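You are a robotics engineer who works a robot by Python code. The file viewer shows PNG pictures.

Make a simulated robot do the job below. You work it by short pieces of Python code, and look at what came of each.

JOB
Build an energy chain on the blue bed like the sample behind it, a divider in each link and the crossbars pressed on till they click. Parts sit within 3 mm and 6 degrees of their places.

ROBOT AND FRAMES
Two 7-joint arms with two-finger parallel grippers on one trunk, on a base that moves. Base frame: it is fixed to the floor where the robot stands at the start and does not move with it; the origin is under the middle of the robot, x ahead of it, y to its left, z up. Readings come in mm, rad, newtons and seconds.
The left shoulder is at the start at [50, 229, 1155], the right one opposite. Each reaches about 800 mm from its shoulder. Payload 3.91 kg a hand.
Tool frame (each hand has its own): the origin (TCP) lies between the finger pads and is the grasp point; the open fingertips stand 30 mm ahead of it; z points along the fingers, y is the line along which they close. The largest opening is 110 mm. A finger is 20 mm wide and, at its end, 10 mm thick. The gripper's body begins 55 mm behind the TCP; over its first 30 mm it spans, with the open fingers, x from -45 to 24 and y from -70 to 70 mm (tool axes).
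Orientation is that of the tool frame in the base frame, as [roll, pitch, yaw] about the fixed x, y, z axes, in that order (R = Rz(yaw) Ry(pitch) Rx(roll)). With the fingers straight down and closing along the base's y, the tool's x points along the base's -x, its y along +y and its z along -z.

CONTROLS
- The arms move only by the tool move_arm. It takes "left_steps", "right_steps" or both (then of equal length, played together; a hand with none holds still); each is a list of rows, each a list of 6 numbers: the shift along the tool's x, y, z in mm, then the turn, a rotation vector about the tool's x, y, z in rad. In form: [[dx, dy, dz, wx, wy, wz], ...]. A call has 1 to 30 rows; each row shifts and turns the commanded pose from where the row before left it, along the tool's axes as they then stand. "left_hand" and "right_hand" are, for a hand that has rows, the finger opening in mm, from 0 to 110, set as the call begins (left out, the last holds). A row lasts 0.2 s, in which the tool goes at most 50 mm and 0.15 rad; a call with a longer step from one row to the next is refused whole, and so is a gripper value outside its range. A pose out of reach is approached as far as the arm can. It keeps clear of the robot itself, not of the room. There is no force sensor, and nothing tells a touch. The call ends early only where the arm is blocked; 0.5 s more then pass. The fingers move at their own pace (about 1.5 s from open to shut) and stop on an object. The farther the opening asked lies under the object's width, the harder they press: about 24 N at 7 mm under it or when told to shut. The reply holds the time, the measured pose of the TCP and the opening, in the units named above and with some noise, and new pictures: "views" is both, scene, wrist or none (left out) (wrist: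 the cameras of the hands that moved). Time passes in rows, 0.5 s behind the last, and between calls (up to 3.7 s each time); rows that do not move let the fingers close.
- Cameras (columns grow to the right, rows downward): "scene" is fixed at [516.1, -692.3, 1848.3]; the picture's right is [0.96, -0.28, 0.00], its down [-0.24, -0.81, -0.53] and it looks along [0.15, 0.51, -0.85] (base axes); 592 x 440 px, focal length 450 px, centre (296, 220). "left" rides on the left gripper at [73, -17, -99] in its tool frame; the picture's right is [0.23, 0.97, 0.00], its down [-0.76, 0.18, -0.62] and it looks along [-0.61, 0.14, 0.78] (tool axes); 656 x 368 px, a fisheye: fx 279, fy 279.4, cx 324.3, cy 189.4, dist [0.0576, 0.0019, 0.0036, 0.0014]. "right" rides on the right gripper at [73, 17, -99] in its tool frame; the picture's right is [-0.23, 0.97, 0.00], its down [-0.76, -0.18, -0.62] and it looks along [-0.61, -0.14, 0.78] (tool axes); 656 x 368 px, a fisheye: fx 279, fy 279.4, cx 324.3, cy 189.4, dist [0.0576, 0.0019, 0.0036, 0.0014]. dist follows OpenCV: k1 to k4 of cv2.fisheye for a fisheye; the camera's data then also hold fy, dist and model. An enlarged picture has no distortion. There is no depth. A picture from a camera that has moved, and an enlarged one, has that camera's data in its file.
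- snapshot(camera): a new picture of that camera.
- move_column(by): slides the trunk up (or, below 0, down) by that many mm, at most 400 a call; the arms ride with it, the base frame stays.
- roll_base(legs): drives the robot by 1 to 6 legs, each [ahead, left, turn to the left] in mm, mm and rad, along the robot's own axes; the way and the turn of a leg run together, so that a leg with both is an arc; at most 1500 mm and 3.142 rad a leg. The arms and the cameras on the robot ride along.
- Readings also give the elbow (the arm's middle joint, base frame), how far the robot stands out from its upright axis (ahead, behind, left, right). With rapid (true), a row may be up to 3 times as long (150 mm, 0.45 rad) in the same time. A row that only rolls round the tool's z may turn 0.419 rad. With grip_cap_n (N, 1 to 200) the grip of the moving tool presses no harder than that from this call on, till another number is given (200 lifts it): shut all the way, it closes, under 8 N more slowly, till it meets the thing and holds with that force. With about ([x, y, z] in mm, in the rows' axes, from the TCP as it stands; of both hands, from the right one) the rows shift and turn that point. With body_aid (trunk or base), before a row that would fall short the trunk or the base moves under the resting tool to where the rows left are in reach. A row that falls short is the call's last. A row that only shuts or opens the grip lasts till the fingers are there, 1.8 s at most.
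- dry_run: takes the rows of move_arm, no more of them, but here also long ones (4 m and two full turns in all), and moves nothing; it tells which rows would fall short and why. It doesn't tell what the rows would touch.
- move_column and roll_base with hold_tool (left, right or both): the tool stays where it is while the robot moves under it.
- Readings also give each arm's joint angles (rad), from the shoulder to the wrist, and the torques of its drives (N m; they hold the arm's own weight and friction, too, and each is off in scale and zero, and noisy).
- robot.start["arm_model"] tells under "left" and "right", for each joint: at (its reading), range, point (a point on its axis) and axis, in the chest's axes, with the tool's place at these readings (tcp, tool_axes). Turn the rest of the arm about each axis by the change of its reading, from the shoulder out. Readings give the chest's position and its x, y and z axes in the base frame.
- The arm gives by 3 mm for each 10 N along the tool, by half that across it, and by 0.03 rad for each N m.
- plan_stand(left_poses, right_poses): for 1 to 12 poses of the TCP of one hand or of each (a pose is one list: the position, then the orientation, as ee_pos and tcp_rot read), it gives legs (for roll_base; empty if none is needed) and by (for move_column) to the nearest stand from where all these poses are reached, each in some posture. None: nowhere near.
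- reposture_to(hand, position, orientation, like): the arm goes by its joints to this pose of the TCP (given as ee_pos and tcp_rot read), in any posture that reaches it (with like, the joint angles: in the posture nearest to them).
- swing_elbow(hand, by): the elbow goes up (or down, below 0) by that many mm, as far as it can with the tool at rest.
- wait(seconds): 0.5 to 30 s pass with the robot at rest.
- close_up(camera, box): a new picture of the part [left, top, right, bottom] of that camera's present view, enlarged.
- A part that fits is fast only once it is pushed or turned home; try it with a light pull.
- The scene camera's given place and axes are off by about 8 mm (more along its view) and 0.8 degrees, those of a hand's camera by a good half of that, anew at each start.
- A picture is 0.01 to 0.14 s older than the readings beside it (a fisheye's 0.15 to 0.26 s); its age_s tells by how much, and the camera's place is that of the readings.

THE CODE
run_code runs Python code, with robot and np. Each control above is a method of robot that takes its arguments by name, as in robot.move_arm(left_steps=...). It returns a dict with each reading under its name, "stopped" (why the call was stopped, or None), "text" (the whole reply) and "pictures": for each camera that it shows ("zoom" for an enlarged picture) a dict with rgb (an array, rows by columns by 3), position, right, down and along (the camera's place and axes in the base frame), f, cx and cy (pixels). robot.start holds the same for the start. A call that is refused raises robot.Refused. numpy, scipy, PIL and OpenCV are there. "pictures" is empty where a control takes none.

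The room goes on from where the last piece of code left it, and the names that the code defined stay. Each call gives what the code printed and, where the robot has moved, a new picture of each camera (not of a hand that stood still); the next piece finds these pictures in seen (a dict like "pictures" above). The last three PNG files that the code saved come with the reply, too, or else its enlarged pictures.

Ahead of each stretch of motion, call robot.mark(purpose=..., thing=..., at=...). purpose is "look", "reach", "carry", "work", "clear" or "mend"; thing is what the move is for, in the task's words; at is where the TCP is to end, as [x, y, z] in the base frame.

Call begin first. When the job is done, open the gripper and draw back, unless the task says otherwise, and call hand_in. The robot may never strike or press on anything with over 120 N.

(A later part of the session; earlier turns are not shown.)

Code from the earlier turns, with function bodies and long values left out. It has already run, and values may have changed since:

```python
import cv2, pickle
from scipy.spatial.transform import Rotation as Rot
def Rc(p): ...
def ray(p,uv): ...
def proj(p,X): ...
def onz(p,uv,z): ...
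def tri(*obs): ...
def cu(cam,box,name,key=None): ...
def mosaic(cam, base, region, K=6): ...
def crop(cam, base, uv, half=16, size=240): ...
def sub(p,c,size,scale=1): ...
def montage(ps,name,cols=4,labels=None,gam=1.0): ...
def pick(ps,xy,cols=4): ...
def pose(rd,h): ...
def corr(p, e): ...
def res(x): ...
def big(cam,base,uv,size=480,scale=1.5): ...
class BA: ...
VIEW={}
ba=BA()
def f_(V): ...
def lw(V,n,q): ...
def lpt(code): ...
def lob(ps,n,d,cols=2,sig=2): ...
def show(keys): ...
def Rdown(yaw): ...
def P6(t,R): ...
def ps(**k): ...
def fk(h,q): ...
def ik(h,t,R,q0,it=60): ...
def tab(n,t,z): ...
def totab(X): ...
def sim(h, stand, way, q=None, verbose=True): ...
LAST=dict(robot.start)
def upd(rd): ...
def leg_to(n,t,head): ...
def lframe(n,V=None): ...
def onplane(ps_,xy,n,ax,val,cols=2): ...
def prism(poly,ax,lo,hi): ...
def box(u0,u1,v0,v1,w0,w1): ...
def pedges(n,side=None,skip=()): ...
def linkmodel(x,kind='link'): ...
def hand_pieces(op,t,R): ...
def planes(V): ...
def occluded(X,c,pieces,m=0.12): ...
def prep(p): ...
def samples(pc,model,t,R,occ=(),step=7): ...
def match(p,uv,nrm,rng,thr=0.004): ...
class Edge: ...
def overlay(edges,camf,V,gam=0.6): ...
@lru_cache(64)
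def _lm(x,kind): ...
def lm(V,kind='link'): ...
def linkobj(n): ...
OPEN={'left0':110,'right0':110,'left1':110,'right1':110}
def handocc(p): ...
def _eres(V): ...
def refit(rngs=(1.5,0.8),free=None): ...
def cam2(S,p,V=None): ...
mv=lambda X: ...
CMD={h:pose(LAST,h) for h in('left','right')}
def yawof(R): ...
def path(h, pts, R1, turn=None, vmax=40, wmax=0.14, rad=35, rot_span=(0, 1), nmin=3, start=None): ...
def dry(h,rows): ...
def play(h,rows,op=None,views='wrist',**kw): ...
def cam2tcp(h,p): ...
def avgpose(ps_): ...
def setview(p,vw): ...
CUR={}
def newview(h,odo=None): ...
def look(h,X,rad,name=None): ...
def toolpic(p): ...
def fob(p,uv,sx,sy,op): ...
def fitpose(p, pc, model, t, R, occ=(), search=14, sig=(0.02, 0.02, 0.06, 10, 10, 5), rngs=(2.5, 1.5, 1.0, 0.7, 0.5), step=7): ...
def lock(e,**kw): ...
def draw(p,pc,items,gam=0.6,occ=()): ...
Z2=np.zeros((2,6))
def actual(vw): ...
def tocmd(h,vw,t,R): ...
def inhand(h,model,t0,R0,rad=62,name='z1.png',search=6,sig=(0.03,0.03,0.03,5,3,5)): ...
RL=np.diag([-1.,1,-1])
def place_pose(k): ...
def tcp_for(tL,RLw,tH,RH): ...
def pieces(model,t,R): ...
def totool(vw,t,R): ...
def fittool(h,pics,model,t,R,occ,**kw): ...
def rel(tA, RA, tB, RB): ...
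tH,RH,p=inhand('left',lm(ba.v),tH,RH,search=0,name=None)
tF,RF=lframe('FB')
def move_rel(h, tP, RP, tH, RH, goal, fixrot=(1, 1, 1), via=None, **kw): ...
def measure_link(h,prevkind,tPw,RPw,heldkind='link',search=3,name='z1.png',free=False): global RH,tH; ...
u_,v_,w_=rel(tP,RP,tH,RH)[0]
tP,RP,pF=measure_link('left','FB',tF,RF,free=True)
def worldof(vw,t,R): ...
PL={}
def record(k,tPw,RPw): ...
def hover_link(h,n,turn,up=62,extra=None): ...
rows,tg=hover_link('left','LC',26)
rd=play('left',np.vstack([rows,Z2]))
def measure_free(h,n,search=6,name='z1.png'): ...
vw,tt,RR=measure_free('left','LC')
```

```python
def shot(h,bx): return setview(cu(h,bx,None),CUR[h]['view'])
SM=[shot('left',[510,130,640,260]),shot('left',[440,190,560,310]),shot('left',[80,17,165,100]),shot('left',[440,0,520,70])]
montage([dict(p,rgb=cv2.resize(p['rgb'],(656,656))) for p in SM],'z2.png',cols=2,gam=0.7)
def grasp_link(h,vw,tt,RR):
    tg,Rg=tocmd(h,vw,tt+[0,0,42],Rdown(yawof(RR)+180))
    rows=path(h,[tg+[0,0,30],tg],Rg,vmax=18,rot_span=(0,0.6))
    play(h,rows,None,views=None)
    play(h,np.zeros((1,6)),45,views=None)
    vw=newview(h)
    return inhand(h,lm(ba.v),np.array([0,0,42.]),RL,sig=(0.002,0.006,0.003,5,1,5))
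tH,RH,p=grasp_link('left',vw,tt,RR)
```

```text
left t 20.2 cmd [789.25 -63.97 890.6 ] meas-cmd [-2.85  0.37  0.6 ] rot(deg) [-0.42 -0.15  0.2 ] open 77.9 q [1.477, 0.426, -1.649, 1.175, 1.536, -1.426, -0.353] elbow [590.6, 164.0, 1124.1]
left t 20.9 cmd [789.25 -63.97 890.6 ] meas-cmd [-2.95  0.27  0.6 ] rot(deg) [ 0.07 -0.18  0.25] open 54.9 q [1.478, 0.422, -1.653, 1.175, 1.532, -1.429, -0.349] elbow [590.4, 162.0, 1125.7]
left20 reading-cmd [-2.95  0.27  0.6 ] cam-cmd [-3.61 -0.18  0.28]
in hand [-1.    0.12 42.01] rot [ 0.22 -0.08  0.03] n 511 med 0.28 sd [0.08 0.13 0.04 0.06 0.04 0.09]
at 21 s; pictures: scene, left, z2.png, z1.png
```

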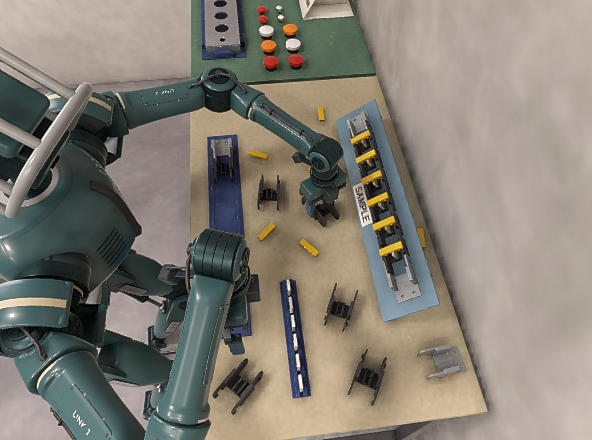

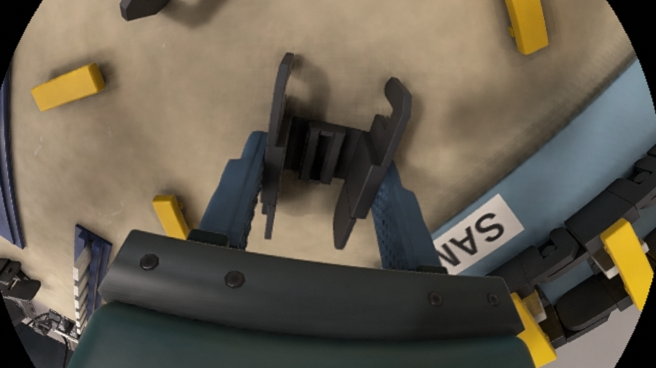

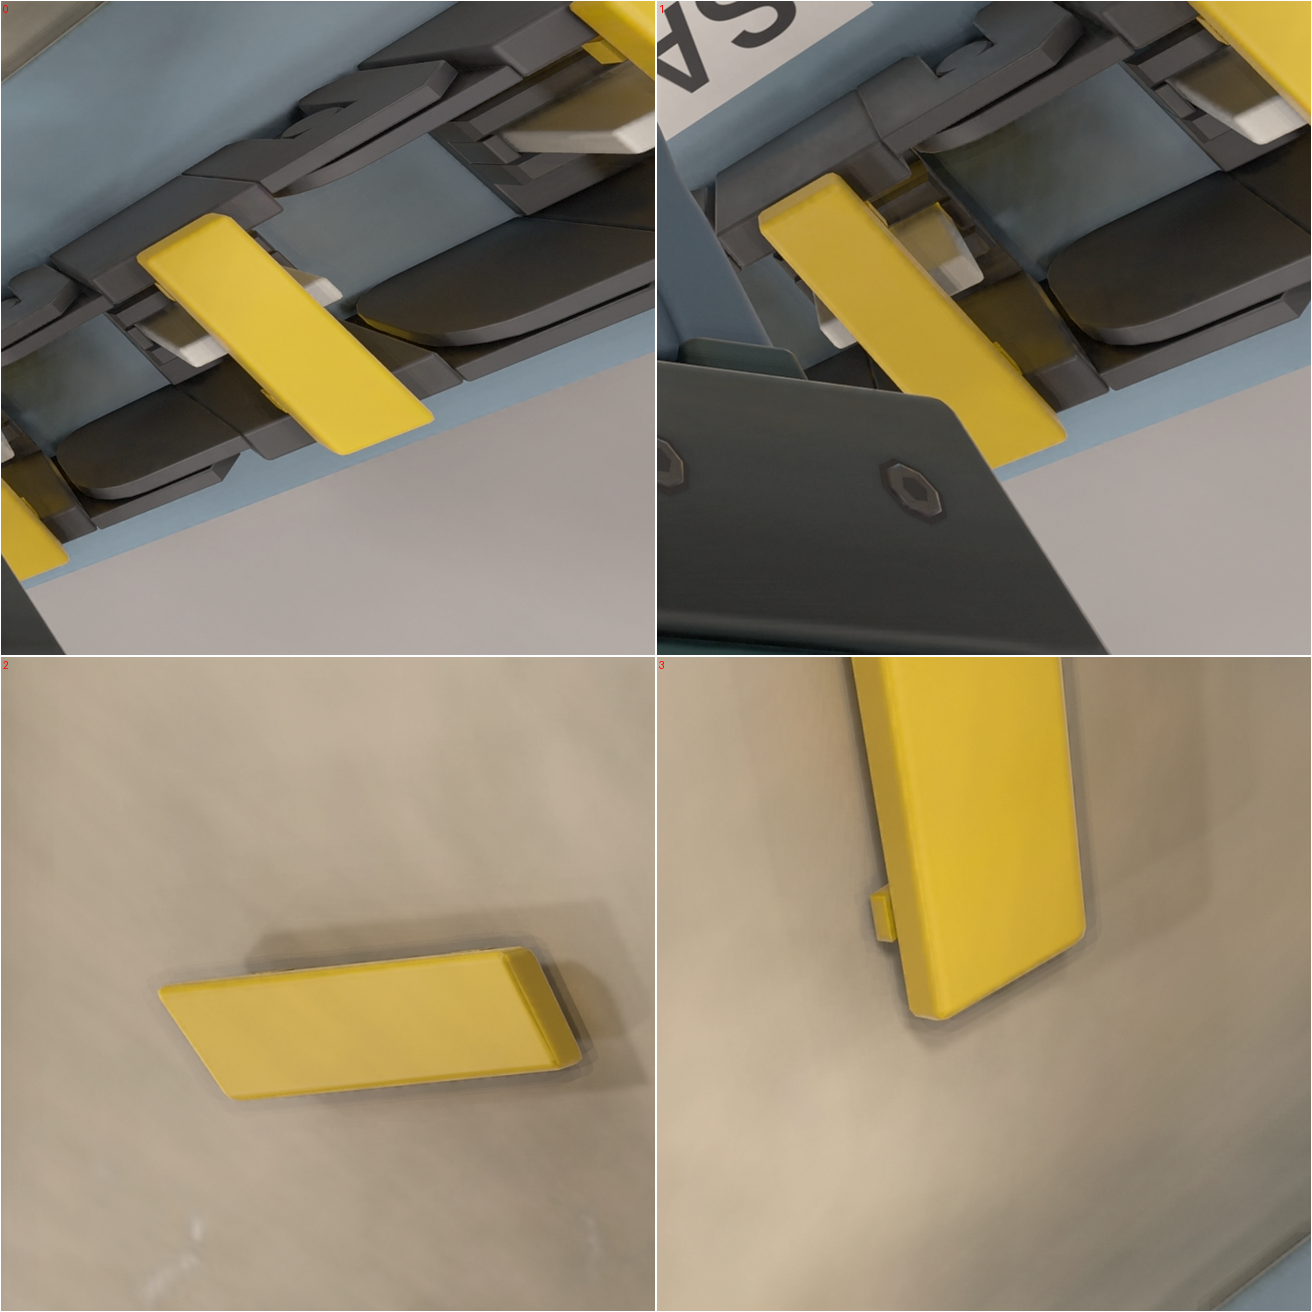

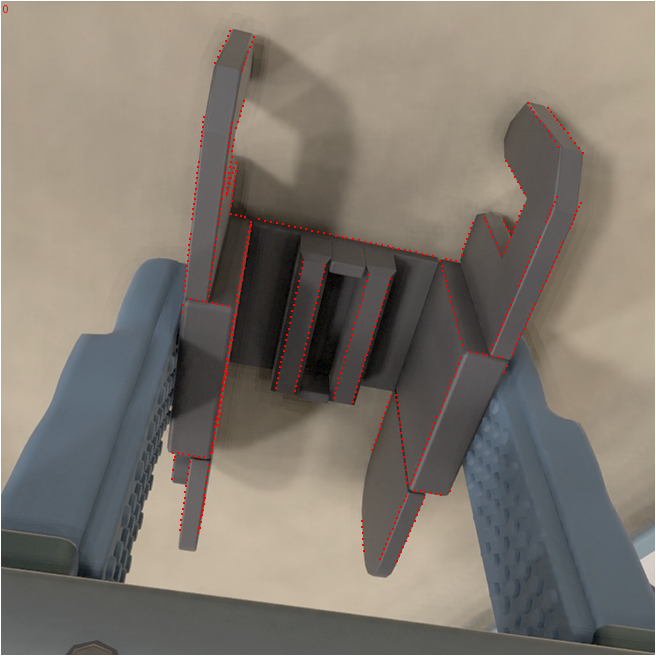

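```python
CMD['left']=(CMD['left'][0]+[-1.8,-0.3,-0.5],CMD['left'][1])
def next_pose(k):
    t,R=PL[k-1]; d=RF.T@(t+R@[35,0,0]-tF)
    return tF+RF@[d[0]+35,d[1],0],RF
def carry_link(h,k,turn,thing,hov=42,extra=None,kind='link',span=(0.14,0.92),**kw):
    tL,RLw=next_pose(k); tg,Rg=tcp_for(tL+[0,0,hov],RLw,tH,RH); c=CMD[h][0]
    rows=path(h,[c+[0,0,72]]+(extra or [])+[tg+[0,0,26],tg],Rg,turn=turn,rot_span=span,**kw); txt=dry(h,rows); print(len(rows),txt)
    if 'every row is in reach' not in txt: return None
    robot.mark(purpose='carry',thing=thing,at=[float(v) for v in tg-[0,0,hov]])
    play(h,np.vstack([rows,Z2]))
    return measure_link(h,'link',*PL[k-1],heldkind=kind,search=4)
tP,RP,pF=carry_link('left',2,-26,'second link')
```

```text
11 every row is in reach
left t 23.6 cmd [554.53  73.83 939.01] meas-cmd [ 0.37  0.17 -0.71] rot(deg) [-0.13  0.04 -0.08] open 54.9 q [1.552, 1.211, -1.642, 2.365, 1.499, -1.51, -0.414] elbow [461.0, 359.3, 1150.5]
left21 reading-cmd [ 0.37  0.17 -0.71] cam-cmd [-1.67  0.16 -0.97]
in hand [-1.06 -0.   42.02] rot [ 0.25 -0.04  0.02] n 505 med 0.25 sd [0.09 0.09 0.04 0.05 0.04 0.08]
prev shift [-0.45 -0.72  1.48] [-0.54 -0.   -0.38] 554 0.27
HELD in prev frame (array([69.66, -0.16, 42.62]), array([ 0.31, -0.17, -0.01])) slot at [34.66 -0.16 42.52]
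at 24 s; pictures: scene, left, z1.png
```

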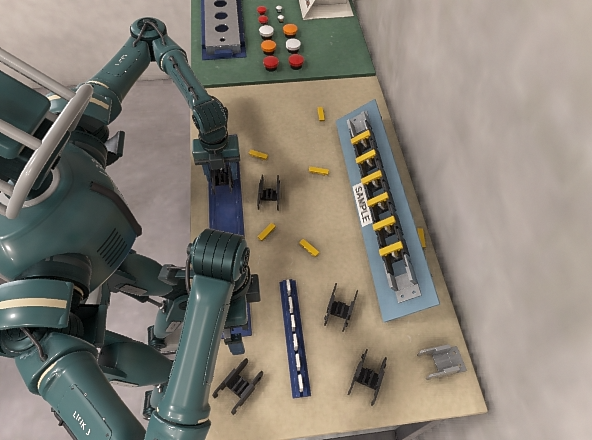

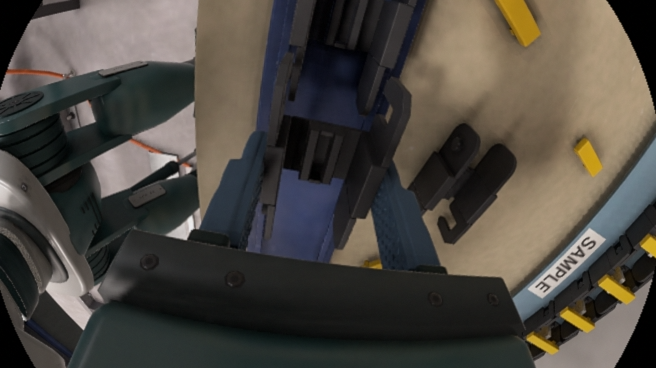

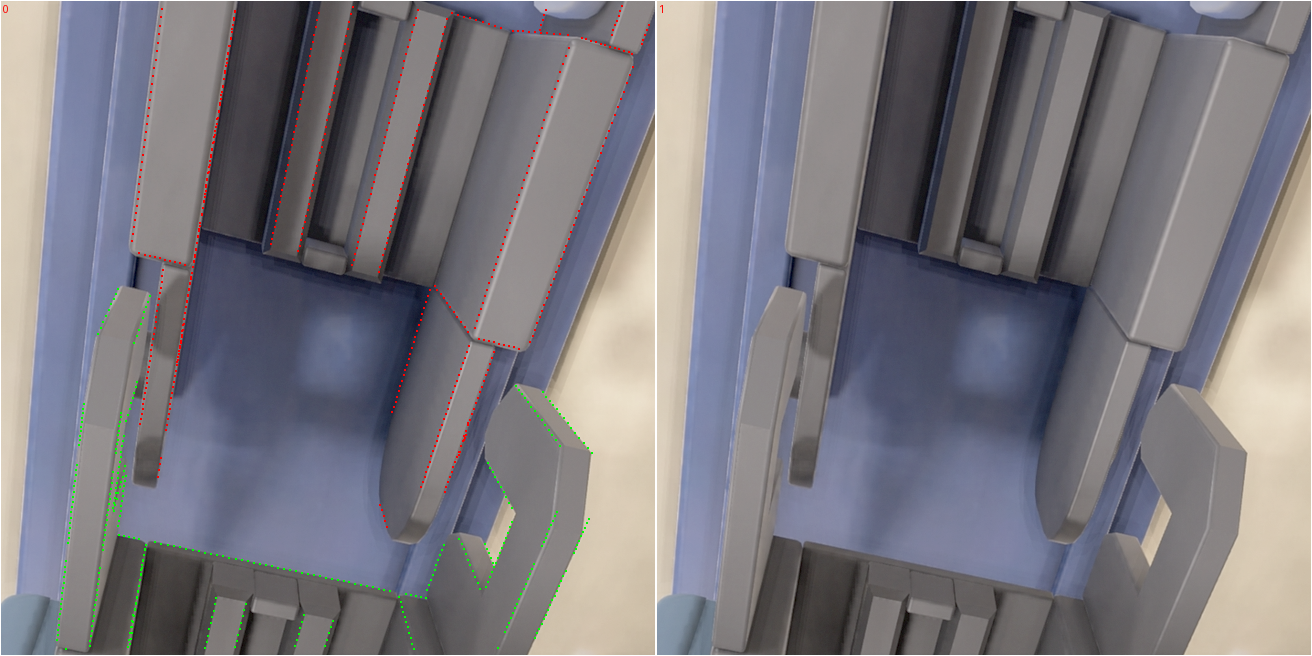

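```python
def measure_link(h,prevkind,tPw,RPw,heldkind='link',search=3,name='z1.png',free=False):
    global tH,RH
    vw=newview(h)
    tH,RH,p=inhand(h,lm(ba.v,heldkind),tH,RH,search=0,name=None,sig=(0.0002,0.01 if free else 0.0005,0.001,3,1,3))
    pF=look(h,tPw+RPw@[25,0,20],48)
    occ=hand_pieces(OPEN[vw],np.zeros(3),np.eye(3))+pieces(lm(ba.v,heldkind),tH,RH)
    t0_,R0_=totool(vw,tPw,RPw)
    tP,RP,inf,qs,pcs=fittool(h,[pF],lm(ba.v,prevkind),t0_,R0_,occ,search=search,sig=(0.0002,0.0002,0.03,5,5,3))
    print('prev shift',tP-t0_,np.degrees(inf['x'][:3]),inf['n'],round(inf['med'],2)); print('HELD in prev frame',rel(tP,RP,tH,RH),'slot at',RP.T@(tH+RH@[-35,0,0]-tP))
    if name: montage([draw(qs[0],pcs[0],[(lm(ba.v,prevkind),tP,RP),(lm(ba.v,heldkind),tH,RH)]),dict(qs[0],rgb=(255*(pF['rgb']/255.)**0.6).astype(np.uint8))],name,cols=2)
    return tP,RP,pF
def lower_link(h,k,z,gain=0.7,kind='link',vmax=9):
    global tP,RP,pF
    d,a=rel(tP,RP,tH,RH); sl=RP.T@(tH+RH@[-35,0,0]-tP)
    g=[d[0]+gain*(35-sl[0]),d[1]-gain*sl[1]]
    rows=move_rel(h,tP,RP,tH,RH,g+[z],fixrot=(0,0,0),via=[g+[d[2]-min(4,0.4*(d[2]-z))]],vmax=vmax,rad=2)
    rd=play(h,np.vstack([rows,Z2])); print(rd[h+'_joint torques'])
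    tP,RP,pF=measure_link(h,'link',*PL[k-1],heldkind=kind,free=True)
    return rel(tP,RP,tH,RH)
d,a=lower_link('left',2,31)
if d[2]<33 and abs(a[1])<1.2 and abs(d[1])<1.0:
    d,a=lower_link('left',2,-1.0)
```

```text
left t 24.7 cmd [554.5   73.62 927.39] meas-cmd [ 1.   -0.62 -0.29] rot(deg) [-0.15 -0.08 -0.03] open 54.9 q [1.524, 1.204, -1.658, 2.36, 1.461, -1.487, -0.408] elbow [462.4, 357.4, 1141.9]
[7.43, 0.03, 5.75, 0.8, -0.04, -0.05, 0.02]
left22 reading-cmd [ 1.   -0.62 -0.29] cam-cmd [ 0.18 -0.94  0.1 ]
in hand [-1.05  0.02 42.  ] rot [-0.   -0.07 -0.02] n 509 med 0.26 sd [0.01 0.13 0.03 0.06 0.02 0.09]
prev shift [-0.51  0.58 -0.27] [-0.   -0.   -0.28] 540 0.3
HELD in prev frame (array([70.5 ,  0.3 , 30.02]), array([-0.12, -0.22, -0.05])) slot at [35.5   0.34 29.89]
left t 26.0 cmd [554.26  74.07 896.37] meas-cmd [0.64 0.43 1.13] rot(deg) [-0.04 -0.1  -0.03] open 54.9 q [1.492, 1.192, -1.747, 2.339, 1.37, -1.412, -0.405] elbow [466.5, 355.7, 1139.6]
[6.99, -0.06, 5.36, 1.31, -0.17, 0.04, 0.06]
left23 reading-cmd [0.64 0.43 1.13] cam-cmd [-0.55 -0.06  0.75]
in hand [-0.86 -0.02 41.74] rot [-0.    0.39 -0.16] n 461 med 0.43 sd [0.01 0.18 0.05 0.09 0.03 0.11]
prev shift [ 0.12 -0.22 -0.78] [-0.    0.   -0.29] 541 0.43
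HELD in prev frame (array([69.58,  0.06, -0.21]), array([-0.13,  0.29,  0.14])) slot at [34.58 -0.02 -0.04]
at 26 s; pictures: scene, left, z1.png
```

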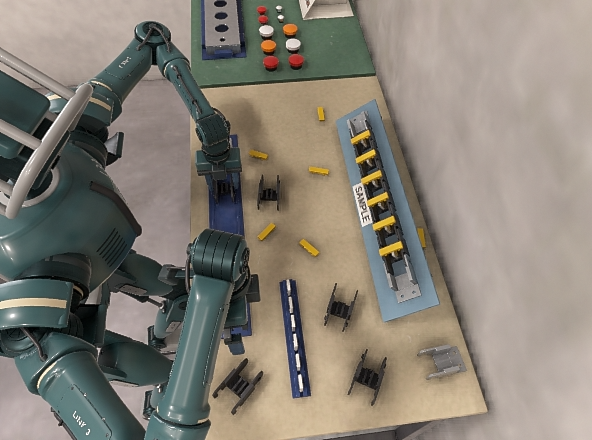

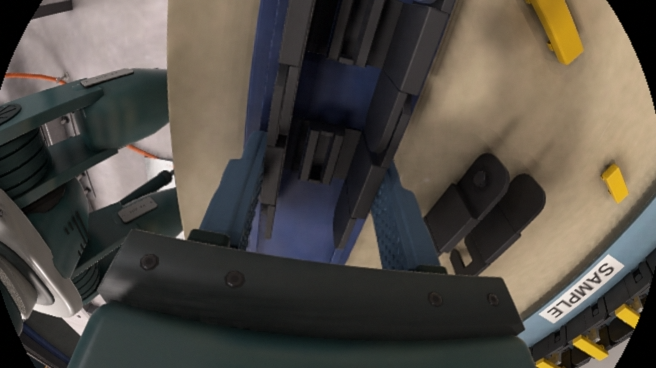

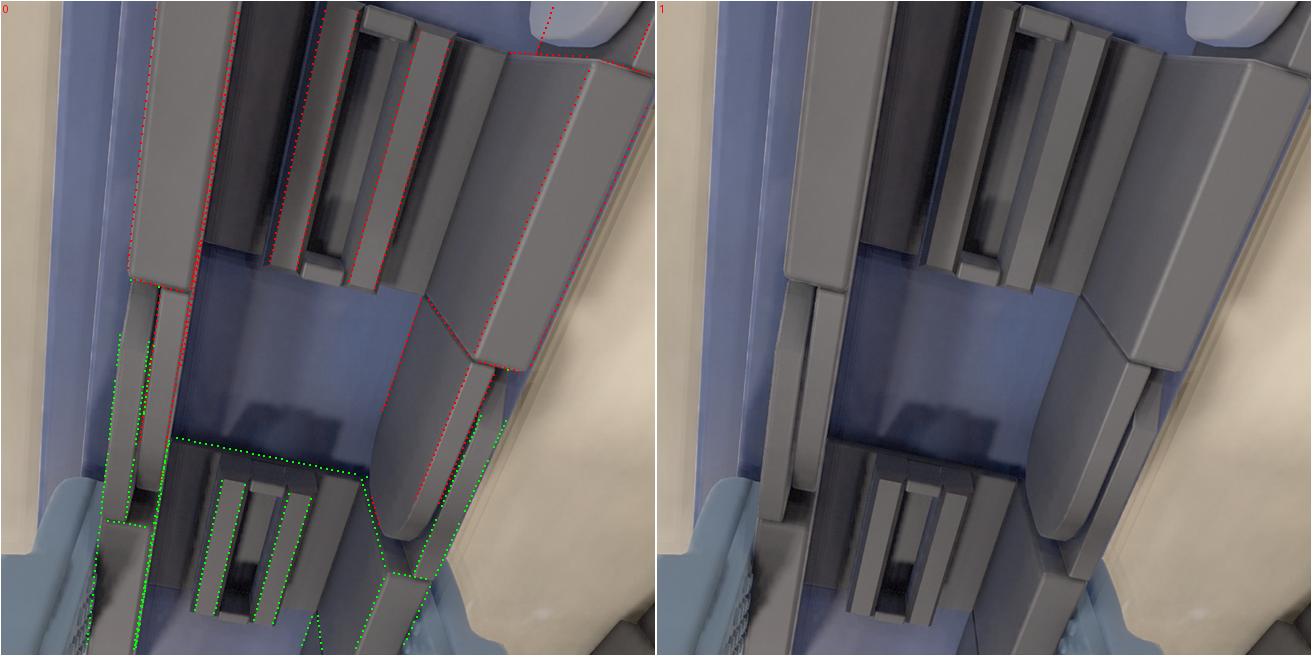

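```python
def record(k,h):
    vw=CUR[h]['view']; tPw,RPw=PL[k-1]; d,a=rel(tP,RP,tH,RH)
    tw,Rw=worldof(vw,tH,RH); _,Rp=worldof(vw,tP,RP)
    yp=rel(tF,RF,tw,Rp)[1][2]; yh=rel(tF,RF,tw,Rw)[1][2]
    Rz=lambda y:RF@Rot.from_euler('z',y,degrees=True).as_matrix()
    PL[k-1]=(tPw,Rz(yp)); PL[k]=(tPw+Rz(yp)@[d[0],d[1],0],Rz(yh))
    print('link',k,'chained',rel(tF,RF,*PL[k]),'by the readings',rel(tF,RF,tw,Rw)[0])
def release_and_hover(h,n,turn,thing,nxt,extra=None,op=78):
    rows,tg=hover_link(h,n,turn,extra=extra); txt=dry(h,rows); print(len(rows),txt)
    if 'every row is in reach' not in txt: return None
    robot.mark(purpose='clear',thing=thing,at=[float(v) for v in CMD[h][0]+[0,0,60]])
    play(h,np.zeros((1,6)),op,views=None)
    robot.mark(purpose='reach',thing=nxt,at=[float(v) for v in tg-[0,0,55]])
    play(h,np.vstack([rows,Z2]))
    return measure_free(h,n)
record(2,'left')
def hover_link(h,n,turn,up=62,extra=None):
    zt=ba.v['zt'][0]
    tg=np.r_[ba.v[n][:2],zt+42+55]; Rg=Rdown(np.degrees(ba.v[n][2])+180); c=CMD[h][0]
    Ltot=up+np.linalg.norm(tg-c-[0,0,up])
    if abs(turn)<60: return path(h,[c+[0,0,up]]+(extra or [])+[tg],Rg,turn=turn,rot_span=(32/Ltot,1)),tg
    # a long turn: rise clear first, then turn on the way
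    r1=path(h,[c+[0,0,36]],CMD[h][1],nmin=2)
    return np.vstack([r1,path(h,[c+[0,0,up+5]]+(extra or [])+[tg],Rg,turn=turn,start=(c+[0,0,36],CMD[h][1]))]),tg
vw,tt,RR=release_and_hover('left','LA',171,'second link','third link')
```

```text
link 2 chained (array([139.78,  -0.55,   0.  ]), array([0.  , 0.  , 0.12])) by the readings [139.66  -0.78   0.57]
26 every row is in reach
left t 27.2 cmd [554.26  74.07 896.37] meas-cmd [-0.06  0.23 -0.97] rot(deg) [-0.04 -0.1  -0.03] open 78.2 q [1.489, 1.192, -1.747, 2.337, 1.367, -1.41, -0.405] elbow [466.5, 355.7, 1139.6]
left t 32.9 cmd [669.04  23.96 946.13] meas-cmd [-0.74 -0.96  0.57] rot(deg) [-0.07 -0.19 -0.08] open 78.2 q [1.548, 0.892, -1.597, 1.895, 1.541, -1.532, 2.414] elbow [533.0, 291.6, 1147.6]
left24 reading-cmd [-0.74 -0.96  0.57] cam-cmd [-1.64 -0.69  0.87]
LA n 551 med 0.42 rot [-0.38  0.    0.02] shift [-0.25  0.91 -0.2 ]
in tool [-1.99 -0.03 97.92]
at 33 s; pictures: scene, left, z1.png
```

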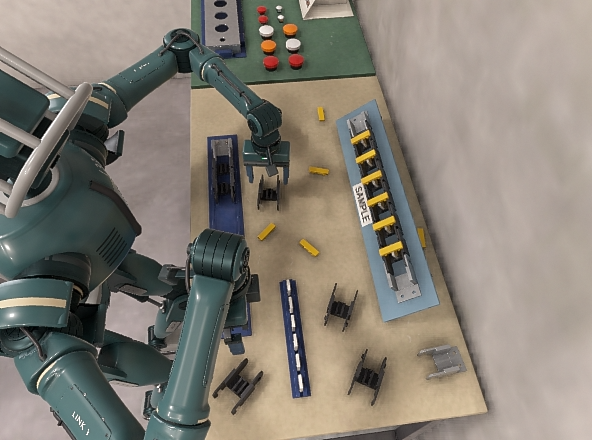

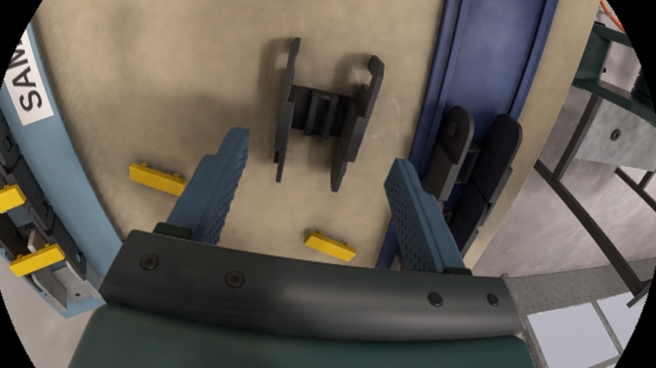

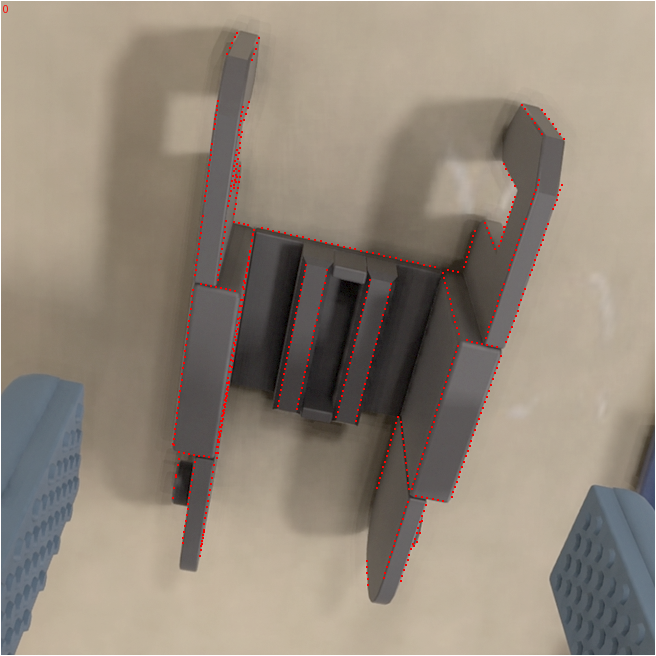

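```python
CBP={'c4':[shot('left',[290,210,370,280])],'cmid':[shot('left',[115,140,205,220])]}
tH,RH,p=grasp_link('left',vw,tt,RR)
def carry_rows(h,tg,Rg,turn,lift=50,top=72,extra=None,down=26):
    c,Rcm=CMD[h]
    if abs(turn)<60: return path(h,[c+[0,0,top]]+(extra or [])+[tg+[0,0,down],tg],Rg,turn=turn,rot_span=(0.16,0.9))
    r1=path(h,[c+[0,0,lift]],Rcm,nmin=2)
    r2=path(h,[c+[0,0,top]]+(extra or [])+[tg+[0,0,down],tg+[0,0,down-10]],Rg,turn=turn,start=(c+[0,0,lift],Rcm))
    r3=path(h,[tg],Rg,start=(tg+[0,0,down-10],Rg),nmin=2)
    return np.vstack([r1,r2,r3])
def carry_link(h,k,turn,thing,hov=42,kind='link',**kw):
    tL,RLw=next_pose(k); tg,Rg=tcp_for(tL+[0,0,hov],RLw,tH,RH)
    rows=carry_rows(h,tg,Rg,turn,**kw); txt=dry(h,rows); print(len(rows),txt)
    if 'every row is in reach' not in txt: return None
    robot.mark(purpose='carry',thing=thing,at=[float(v) for v in tg-[0,0,hov]])
    play(h,np.vstack([rows,Z2]))
    return measure_link(h,'link',*PL[k-1],heldkind=kind,search=4)
tP,RP,pF=carry_link('left',3,-171,'third link')
```

```text
left t 34.1 cmd [669.99  25.69 890.21] meas-cmd [0.51 0.21 0.99] rot(deg) [-0.15 -0.35 -0.29] open 78.2 q [1.468, 0.88, -1.669, 1.862, 1.454, -1.419, 2.403] elbow [533.7, 291.9, 1131.6]
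left t 34.8 cmd [669.99  25.69 890.21] meas-cmd [-0.09 -0.29  1.79] rot(deg) [-0.15 -0.35 -0.29] open 54.8 q [1.468, 0.881, -1.669, 1.864, 1.454, -1.419, 2.405] elbow [537.5, 289.2, 1126.4]
left25 reading-cmd [-0.09 -0.29  1.79] cam-cmd [-1.54 -0.49  0.53]
in hand [ 0.89  0.18 41.97] rot [ 0.01  0.12 -0.19] n 506 med 0.36 sd [0.07 0.15 0.05 0.06 0.03 0.11]
28 every row is in reach
left t 40.9 cmd [542.65   3.51 938.98] meas-cmd [-1.05 -1.61  1.22] rot(deg) [-0.24 -0.04 -0.15] open 54.8 q [1.534, 0.937, -1.625, 2.344, 1.496, -1.52, -0.166] elbow [523.9, 302.7, 1143.7]
left26 reading-cmd [-1.05 -1.61  1.22] cam-cmd [-0.22  0.3   0.44]
in hand [ 0.78  0.18 42.18] rot [-0.   -0.01  0.01] n 509 med 0.2 sd [0.01 0.03 0.03 0.05 0.02 0.07]
prev shift [-0.19  0.16  0.02] [-0.    0.   -0.09] 525 0.37
HELD in prev frame (array([70.81, -0.57, 42.65]), array([ 0.11, -0.2 , -0.14])) slot at [35.81 -0.48 42.52]
at 41 s; pictures: scene, left, z1.png
```

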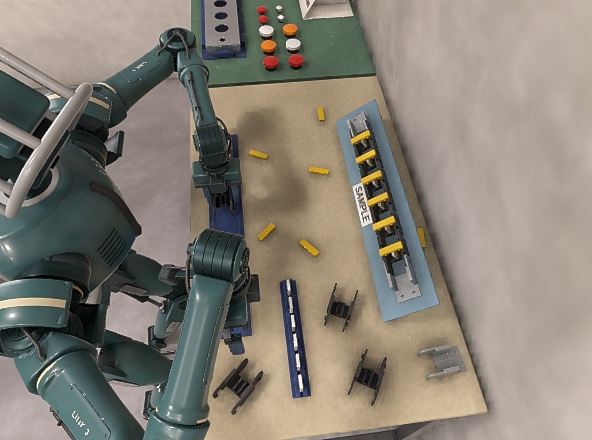

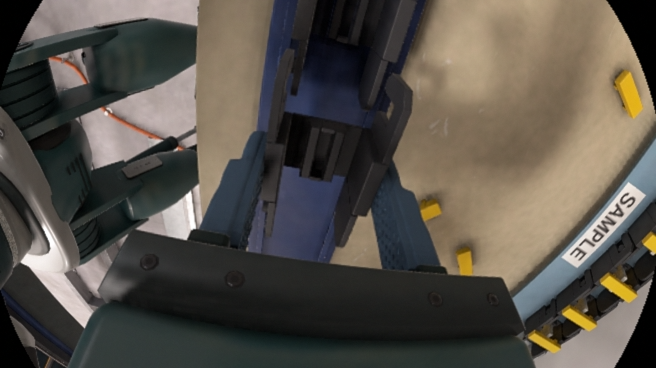

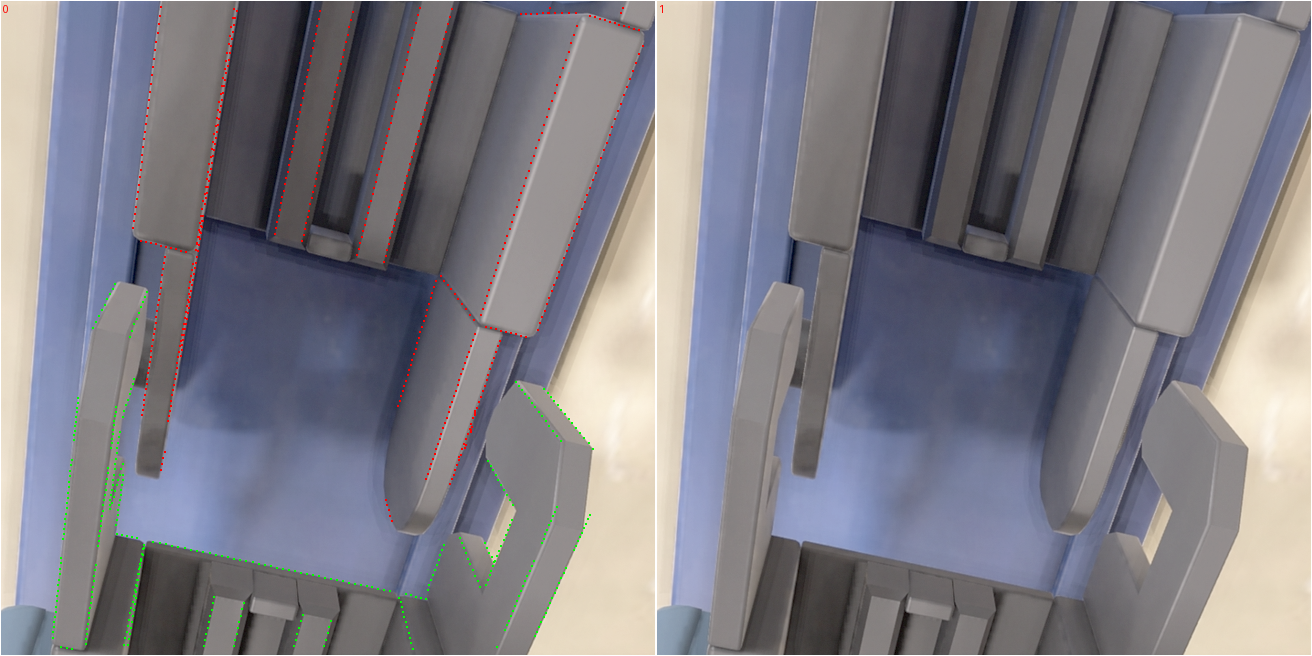

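```python
d,a=lower_link('left',3,31)
if d[2]<33 and abs(a[1])<1.2 and abs(d[1])<1.0:
    d,a=lower_link('left',3,-1.0)
```

```text
left t 42.0 cmd [543.06   4.06 927.33] meas-cmd [ 0.24 -1.26  4.77] rot(deg) [ 0.41 -0.02 -0.15] open 54.8 q [1.517, 0.929, -1.639, 2.335, 1.47, -1.518, -0.164] elbow [524.7, 303.4, 1141.7]
[6.04, 0.09, 3.2, 0.79, -0.09, 0.04, 0.04]
left27 reading-cmd [ 0.24 -1.26  4.77] cam-cmd [-0.03 -2.01  5.11]
in hand [ 1.12  0.18 42.01] rot [0.01 0.84 0.03] n 512 med 0.24 sd [0.01 0.13 0.04 0.05 0.02 0.09]
prev shift [-0.35  0.19 -0.37] [ 0.33  0.   -0.33] 518 0.22
HELD in prev frame (array([70.06,  1.04, 34.9 ]), array([-0.34,  1.27,  0.06])) slot at [35.07  1.   35.68]
at 42 s; pictures: scene, left, z1.png
```

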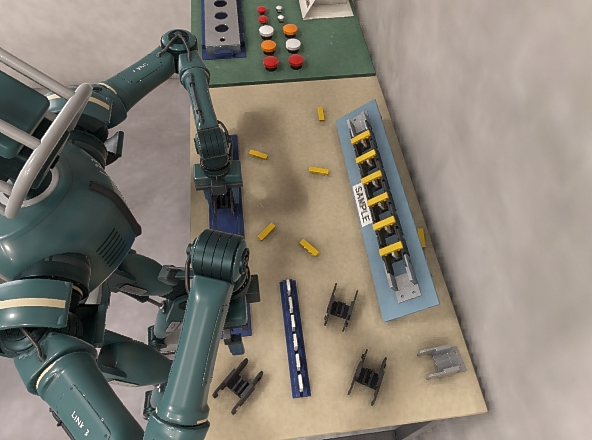

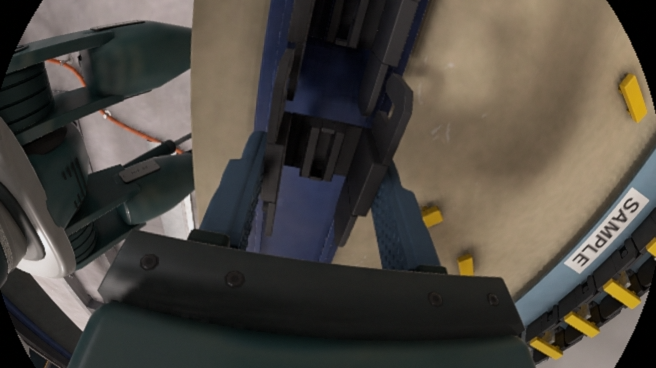

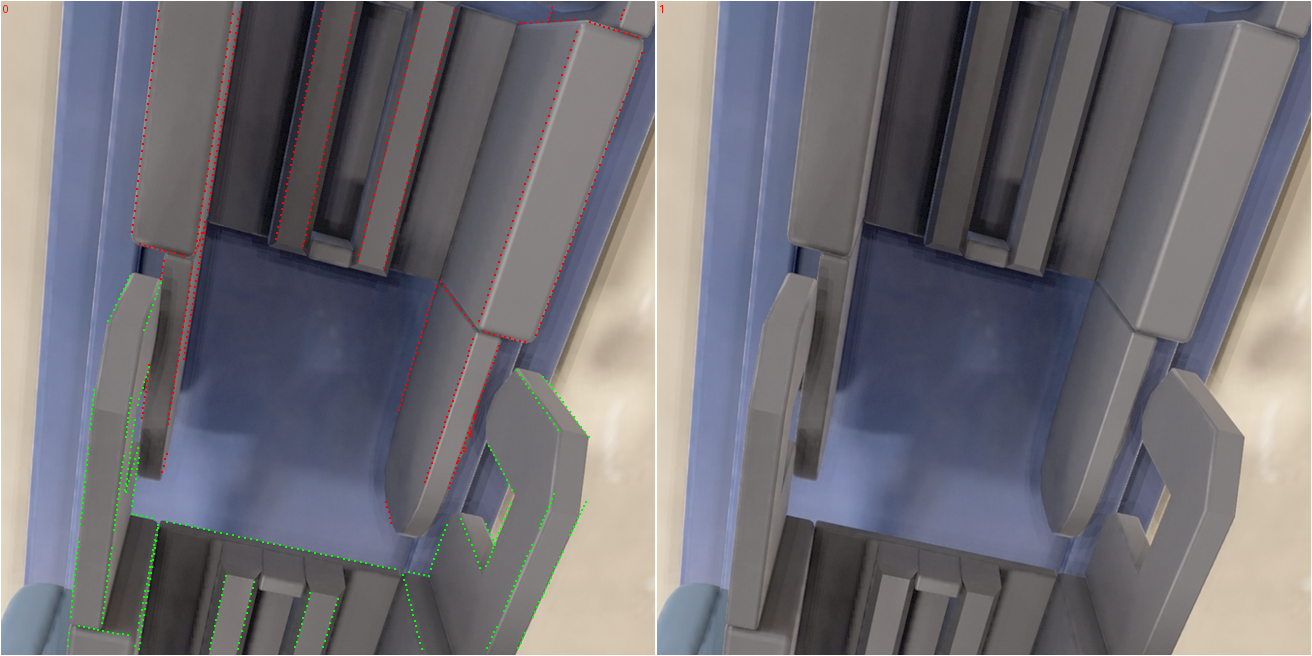

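```python
robot.mark(purpose='mend',thing='third link',at=[543.,4.,897.])
tc,Rcm=CMD['left']; vdir=RF[:,1]
rows=np.vstack([path('left',[tc+[0,0,4.6]-0.3*vdir],Rcm,nmin=1),path('left',[tc+[0,0,4.6]-0.8*vdir],Rcm,nmin=1,start=(tc+[0,0,4.6]-0.3*vdir,Rcm)),path('left',[tc+[0,0,1]-0.8*vdir],Rcm,nmin=2,start=(tc+[0,0,4.6]-0.8*vdir,Rcm))])
rd=play('left',np.vstack([rows,Z2]))
tP,RP,pF=measure_link('left','link',*PL[2],free=True)
```

```text
left t 43.3 cmd [542.27   4.19 928.33] meas-cmd [ 0.03 -0.39  0.87] rot(deg) [-0.25 -0.15 -0.09] open 54.8 q [1.508, 0.942, -1.639, 2.344, 1.459, -1.506, -0.168] elbow [522.6, 303.3, 1137.7]
left28 reading-cmd [ 0.03 -0.39  0.87] cam-cmd [-2.31  0.24  0.08]
in hand [ 1.16  0.18 42.  ] rot [0.   0.12 0.01] n 512 med 0.23 sd [0.01 0.12 0.03 0.05 0.02 0.08]
prev shift [-0.3  -0.73  0.85] [-0.33 -0.   -0.41] 532 0.38
HELD in prev frame (array([69.21, -0.54, 32.65]), array([0.47, 0.79, 0.17])) slot at [34.21 -0.64 33.13]
at 43 s; pictures: scene, z1.png
```

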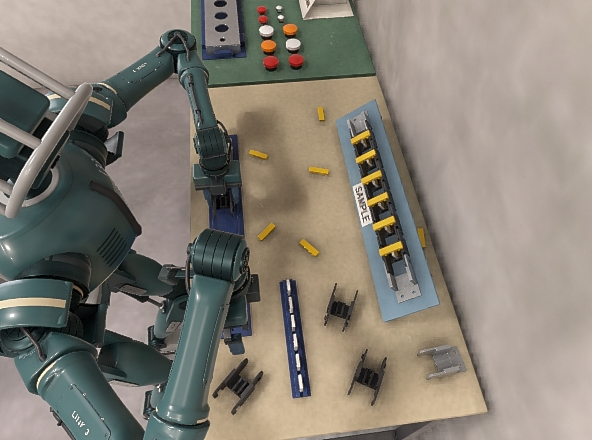

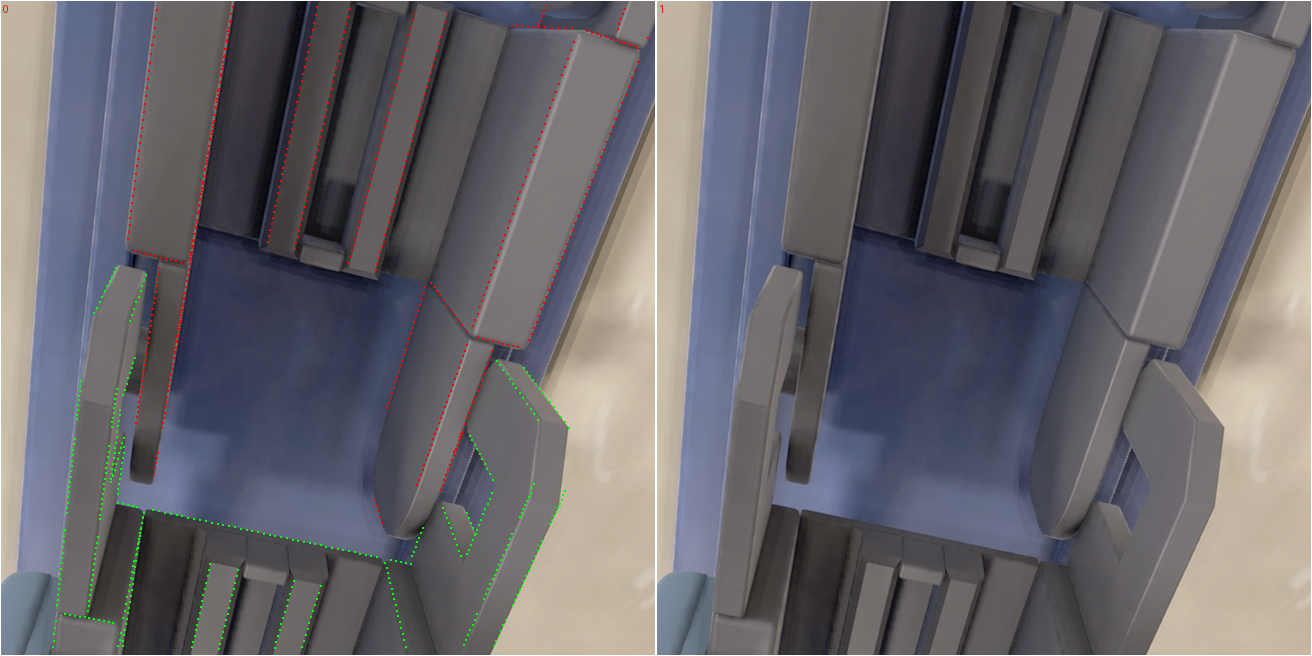

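```python
robot.mark(purpose='carry',thing='third link',at=[543.,4.,897.])
d,a=lower_link('left',3,-1.0,gain=0.5)
```

```text
left t 44.8 cmd [542.26   3.89 894.68] meas-cmd [-0.76  0.41  2.32] rot(deg) [-0.58 -0.04 -0.09] open 54.8 q [1.435, 0.935, -1.705, 2.318, 1.346, -1.436, -0.173] elbow [520.5, 302.9, 1128.1]
[6.99, 0.44, 4.05, 1.34, -0.17, 0.01, 0.1]
left29 reading-cmd [-0.76  0.41  2.32] cam-cmd [-1.23 -0.17  2.69]
in hand [ 1.17  0.14 41.95] rot [-0.    0.38 -0.15] n 476 med 0.27 sd [0.01 0.18 0.04 0.08 0.02 0.1 ]
prev shift [-0.13 -0.65  0.08] [-0.5   0.   -0.28] 520 0.5
HELD in prev frame (array([69.71, -0.49,  0.3 ]), array([0.6 , 0.81, 0.15])) slot at [34.72 -0.58  0.79]
at 45 s; pictures: scene, left, z1.png
```

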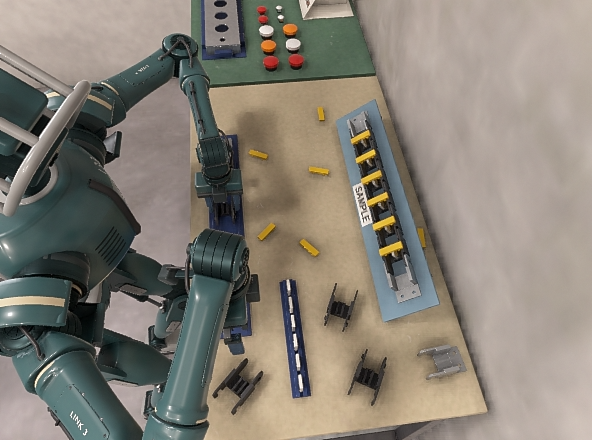

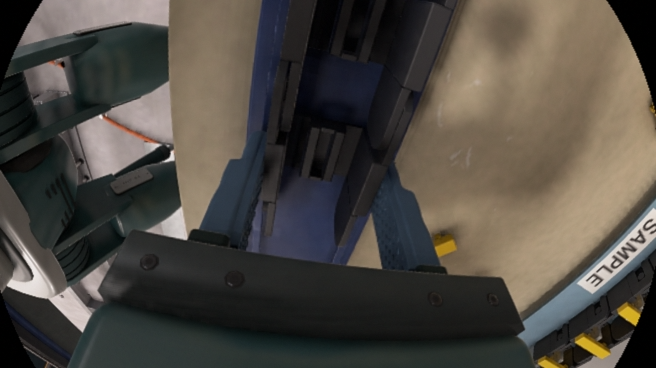

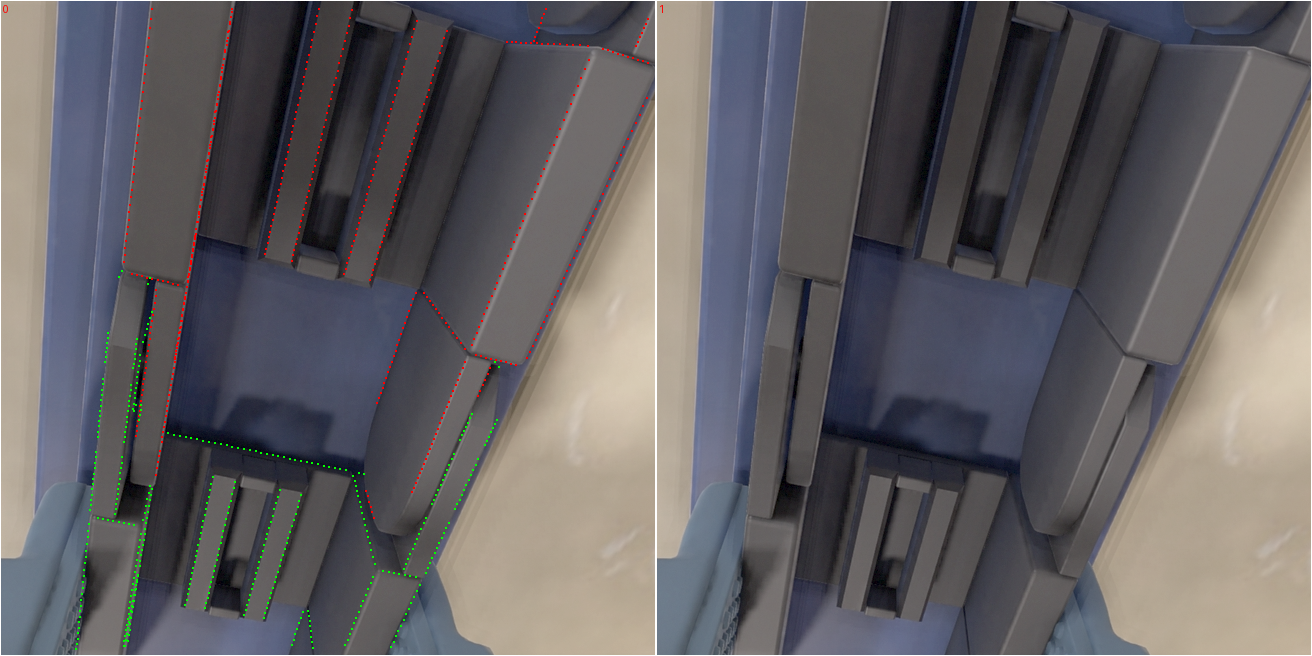

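```python
record(3,'left')
CMD['right']=pose(LAST,'right')
def adv(h,ch):
    t,R=CMD[h]
    for r_ in ch: t=t+R@r_[:3]; R=R@Rot.from_rotvec(r_[3:]).as_matrix()
    CMD[h]=(t,R)
def play2(L,Rr,opl=None,opr=None,views='wrist'):
    n=max(len(L),len(Rr)); pad=lambda a:np.vstack([a,np.zeros((n-len(a),6))]); L,Rr=pad(L),pad(Rr)
    for i in range(0,n,30):
        a=dict(left_steps=L[i:i+30].tolist(),right_steps=Rr[i:i+30].tolist())
        if opl is not None: a['left_hand']=float(opl)
        if opr is not None: a['right_hand']=float(opr)
        if views and i+30>=n: a['views']=views
        rd=upd(robot.move_arm(**a)); adv('left',L[i:i+30]); adv('right',Rr[i:i+30])
        if rd.get('stopped'): print(rd['text']); break
    for h in('left','right'):
        tm,Rm=pose(rd,h); t,R=CMD[h]
        print(h,'cmd',t,'meas-cmd',tm-t,'rot',np.degrees(Rot.from_matrix(Rm@R.T).as_rotvec()),'open',rd[h+'_opening'],'q',rd[h+'_joint angles'],'elbow',rd[h+'_elbow'])
    return rd
c=CMD['left'][0]; park=tab(110,440,1030)
rl=path('left',[c+[0,0,85],park],Rdown(170.5),turn=90,rot_span=(0.15,1)); print(len(rl),dry('left',rl))
zt=ba.v['zt'][0]
tg=np.r_[ba.v['LD'][:2],zt+42+58]; Rg=Rdown(np.degrees(ba.v['LD'][2])+180)
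rr_=path('right',[tg+[0,0,30],tg],Rg,turn=-116,rot_span=(0,0.95)); print(len(rr_),dry('right',rr_))
robot.mark(purpose='clear',thing='third link',at=[float(v) for v in park])
play('left',np.zeros((1,6)),78,views=None)
robot.mark(purpose='reach',thing='fourth link',at=[float(v) for v in tg-[0,0,58]])
rd=play2(rl,np.vstack([rr_,Z2]),None,78)
vw,tt,RR=measure_free('right','LD',search=10)
```

```text
link 3 chained (array([209.49,  -1.24,   0.  ]), array([ 0.  ,  0.  , -0.02])) by the readings [209.61  -1.88   0.22]
16 every row is in reach
18 every row is in reach
left t 45.6 cmd [542.26   3.89 894.68] meas-cmd [-1.26  0.71  0.72] rot(deg) [-0.19 -0.1  -0.03] open 78.1 q [1.433, 0.929, -1.71, 2.316, 1.337, -1.442, -0.164] elbow [523.3, 301.6, 1131.0]
left cmd [ 616.06  343.02 1030.  ] meas-cmd [ 0.84  0.98 -0.2 ] rot [-0.13 -0.21  0.13] open 78.1 q [1.595, 1.67, -1.384, 1.796, 1.616, -1.773, 0.134] elbow [328.9, 410.7, 1156.6]
right cmd [ 742.19 -342.65  949.13] meas-cmd [1.91 0.05 0.77] rot [-0.26 -0.07  0.21] open 78.2 q [1.606, 0.379, -1.689, 1.152, -1.503, 1.491, -0.344] elbow [485.9, -492.5, 1159.5]
right30 reading-cmd [1.91 0.05 0.77] cam-cmd [ 1.71 -0.55  0.25]
LD n 516 med 0.31 rot [0.14 0.   0.26] shift [-0.31  0.31  1.3 ]
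in tool [-0.61 -2.39 99.2 ]
at 50 s; pictures: scene, right, left, z1.png
```

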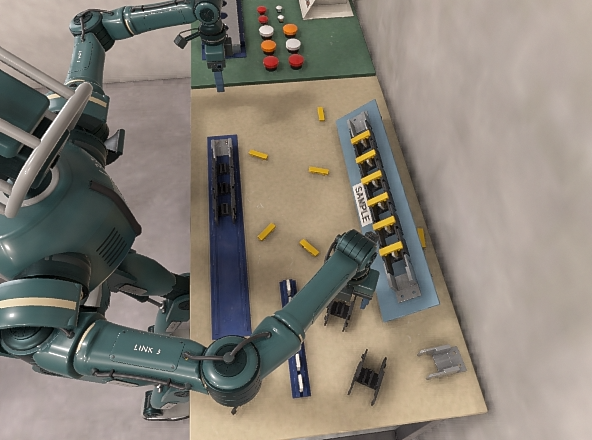

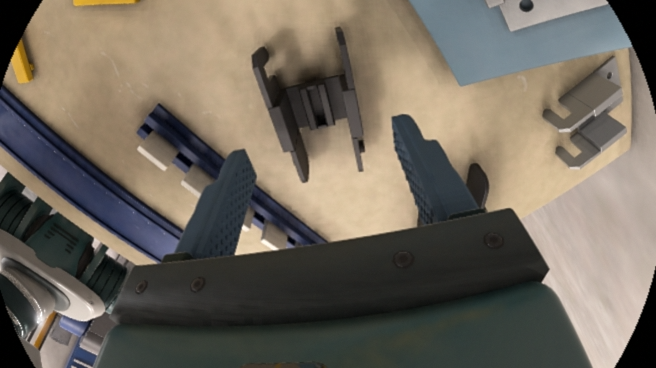

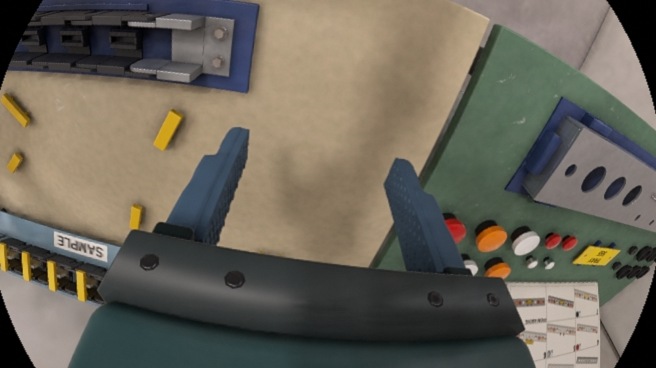

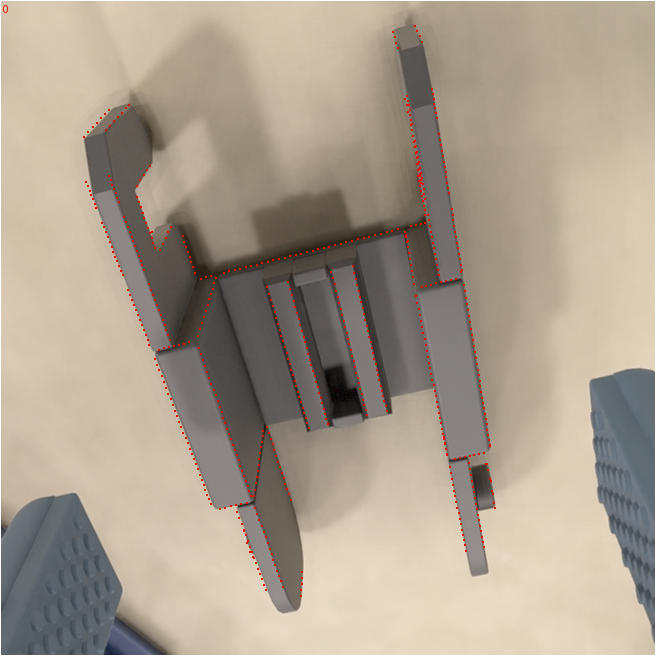

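```python
DVP=[shot('right',[125,95,235,205])]
pEB=look('right',np.r_[ba.v['EB'][:2],zt+17],65)
eb=Edge(pEB,linkobj('EB'),handocc(pEB),0.5,'EB'); lock(eb,search=6,sig=(0.001,0.001,0.05,8,8,1)); ba.edges.append(eb)
t_,R_=VIEW[vw]
f1=look('right',t_+R_@[0,-39,25],22);f2=look('right',t_+R_@[0,39,25],22)
montage([f1,f2,DVP[0],overlay([eb],ba.cam,ba.v)[0]],'z2.png',cols=2)
tH,RH,p=grasp_link('right',vw,tt,RR)
pHr=p
```

```text
EB n 195 med 0.21 rot [ 0.01 -0.   -0.12] shift [0.18 0.23 0.71]
right t 50.9 cmd [ 740.08 -342.08  891.92] meas-cmd [ 1.32  0.18 -1.12] rot(deg) [ 0.01 -0.3   0.15] open 78.2 q [1.51, 0.375, -1.717, 1.138, -1.55, 1.389, -0.346] elbow [483.1, -493.1, 1136.6]
right t 51.7 cmd [ 740.08 -342.08  891.92] meas-cmd [ 1.62 -0.72 -0.32] rot(deg) [ 0.01 -0.3   0.15] open 55.0 q [1.511, 0.375, -1.716, 1.138, -1.55, 1.391, -0.346] elbow [483.1, -493.1, 1136.6]
right31 reading-cmd [ 1.62 -0.72 -0.32] cam-cmd [ 1.17 -0.03 -0.36]
in hand [-0.27 -0.09 41.93] rot [-0.44 -0.45 -0.06] n 434 med 0.4 sd [0.11 0.19 0.06 0.07 0.05 0.12]
at 52 s; pictures: scene, right, z2.png, z1.png
```

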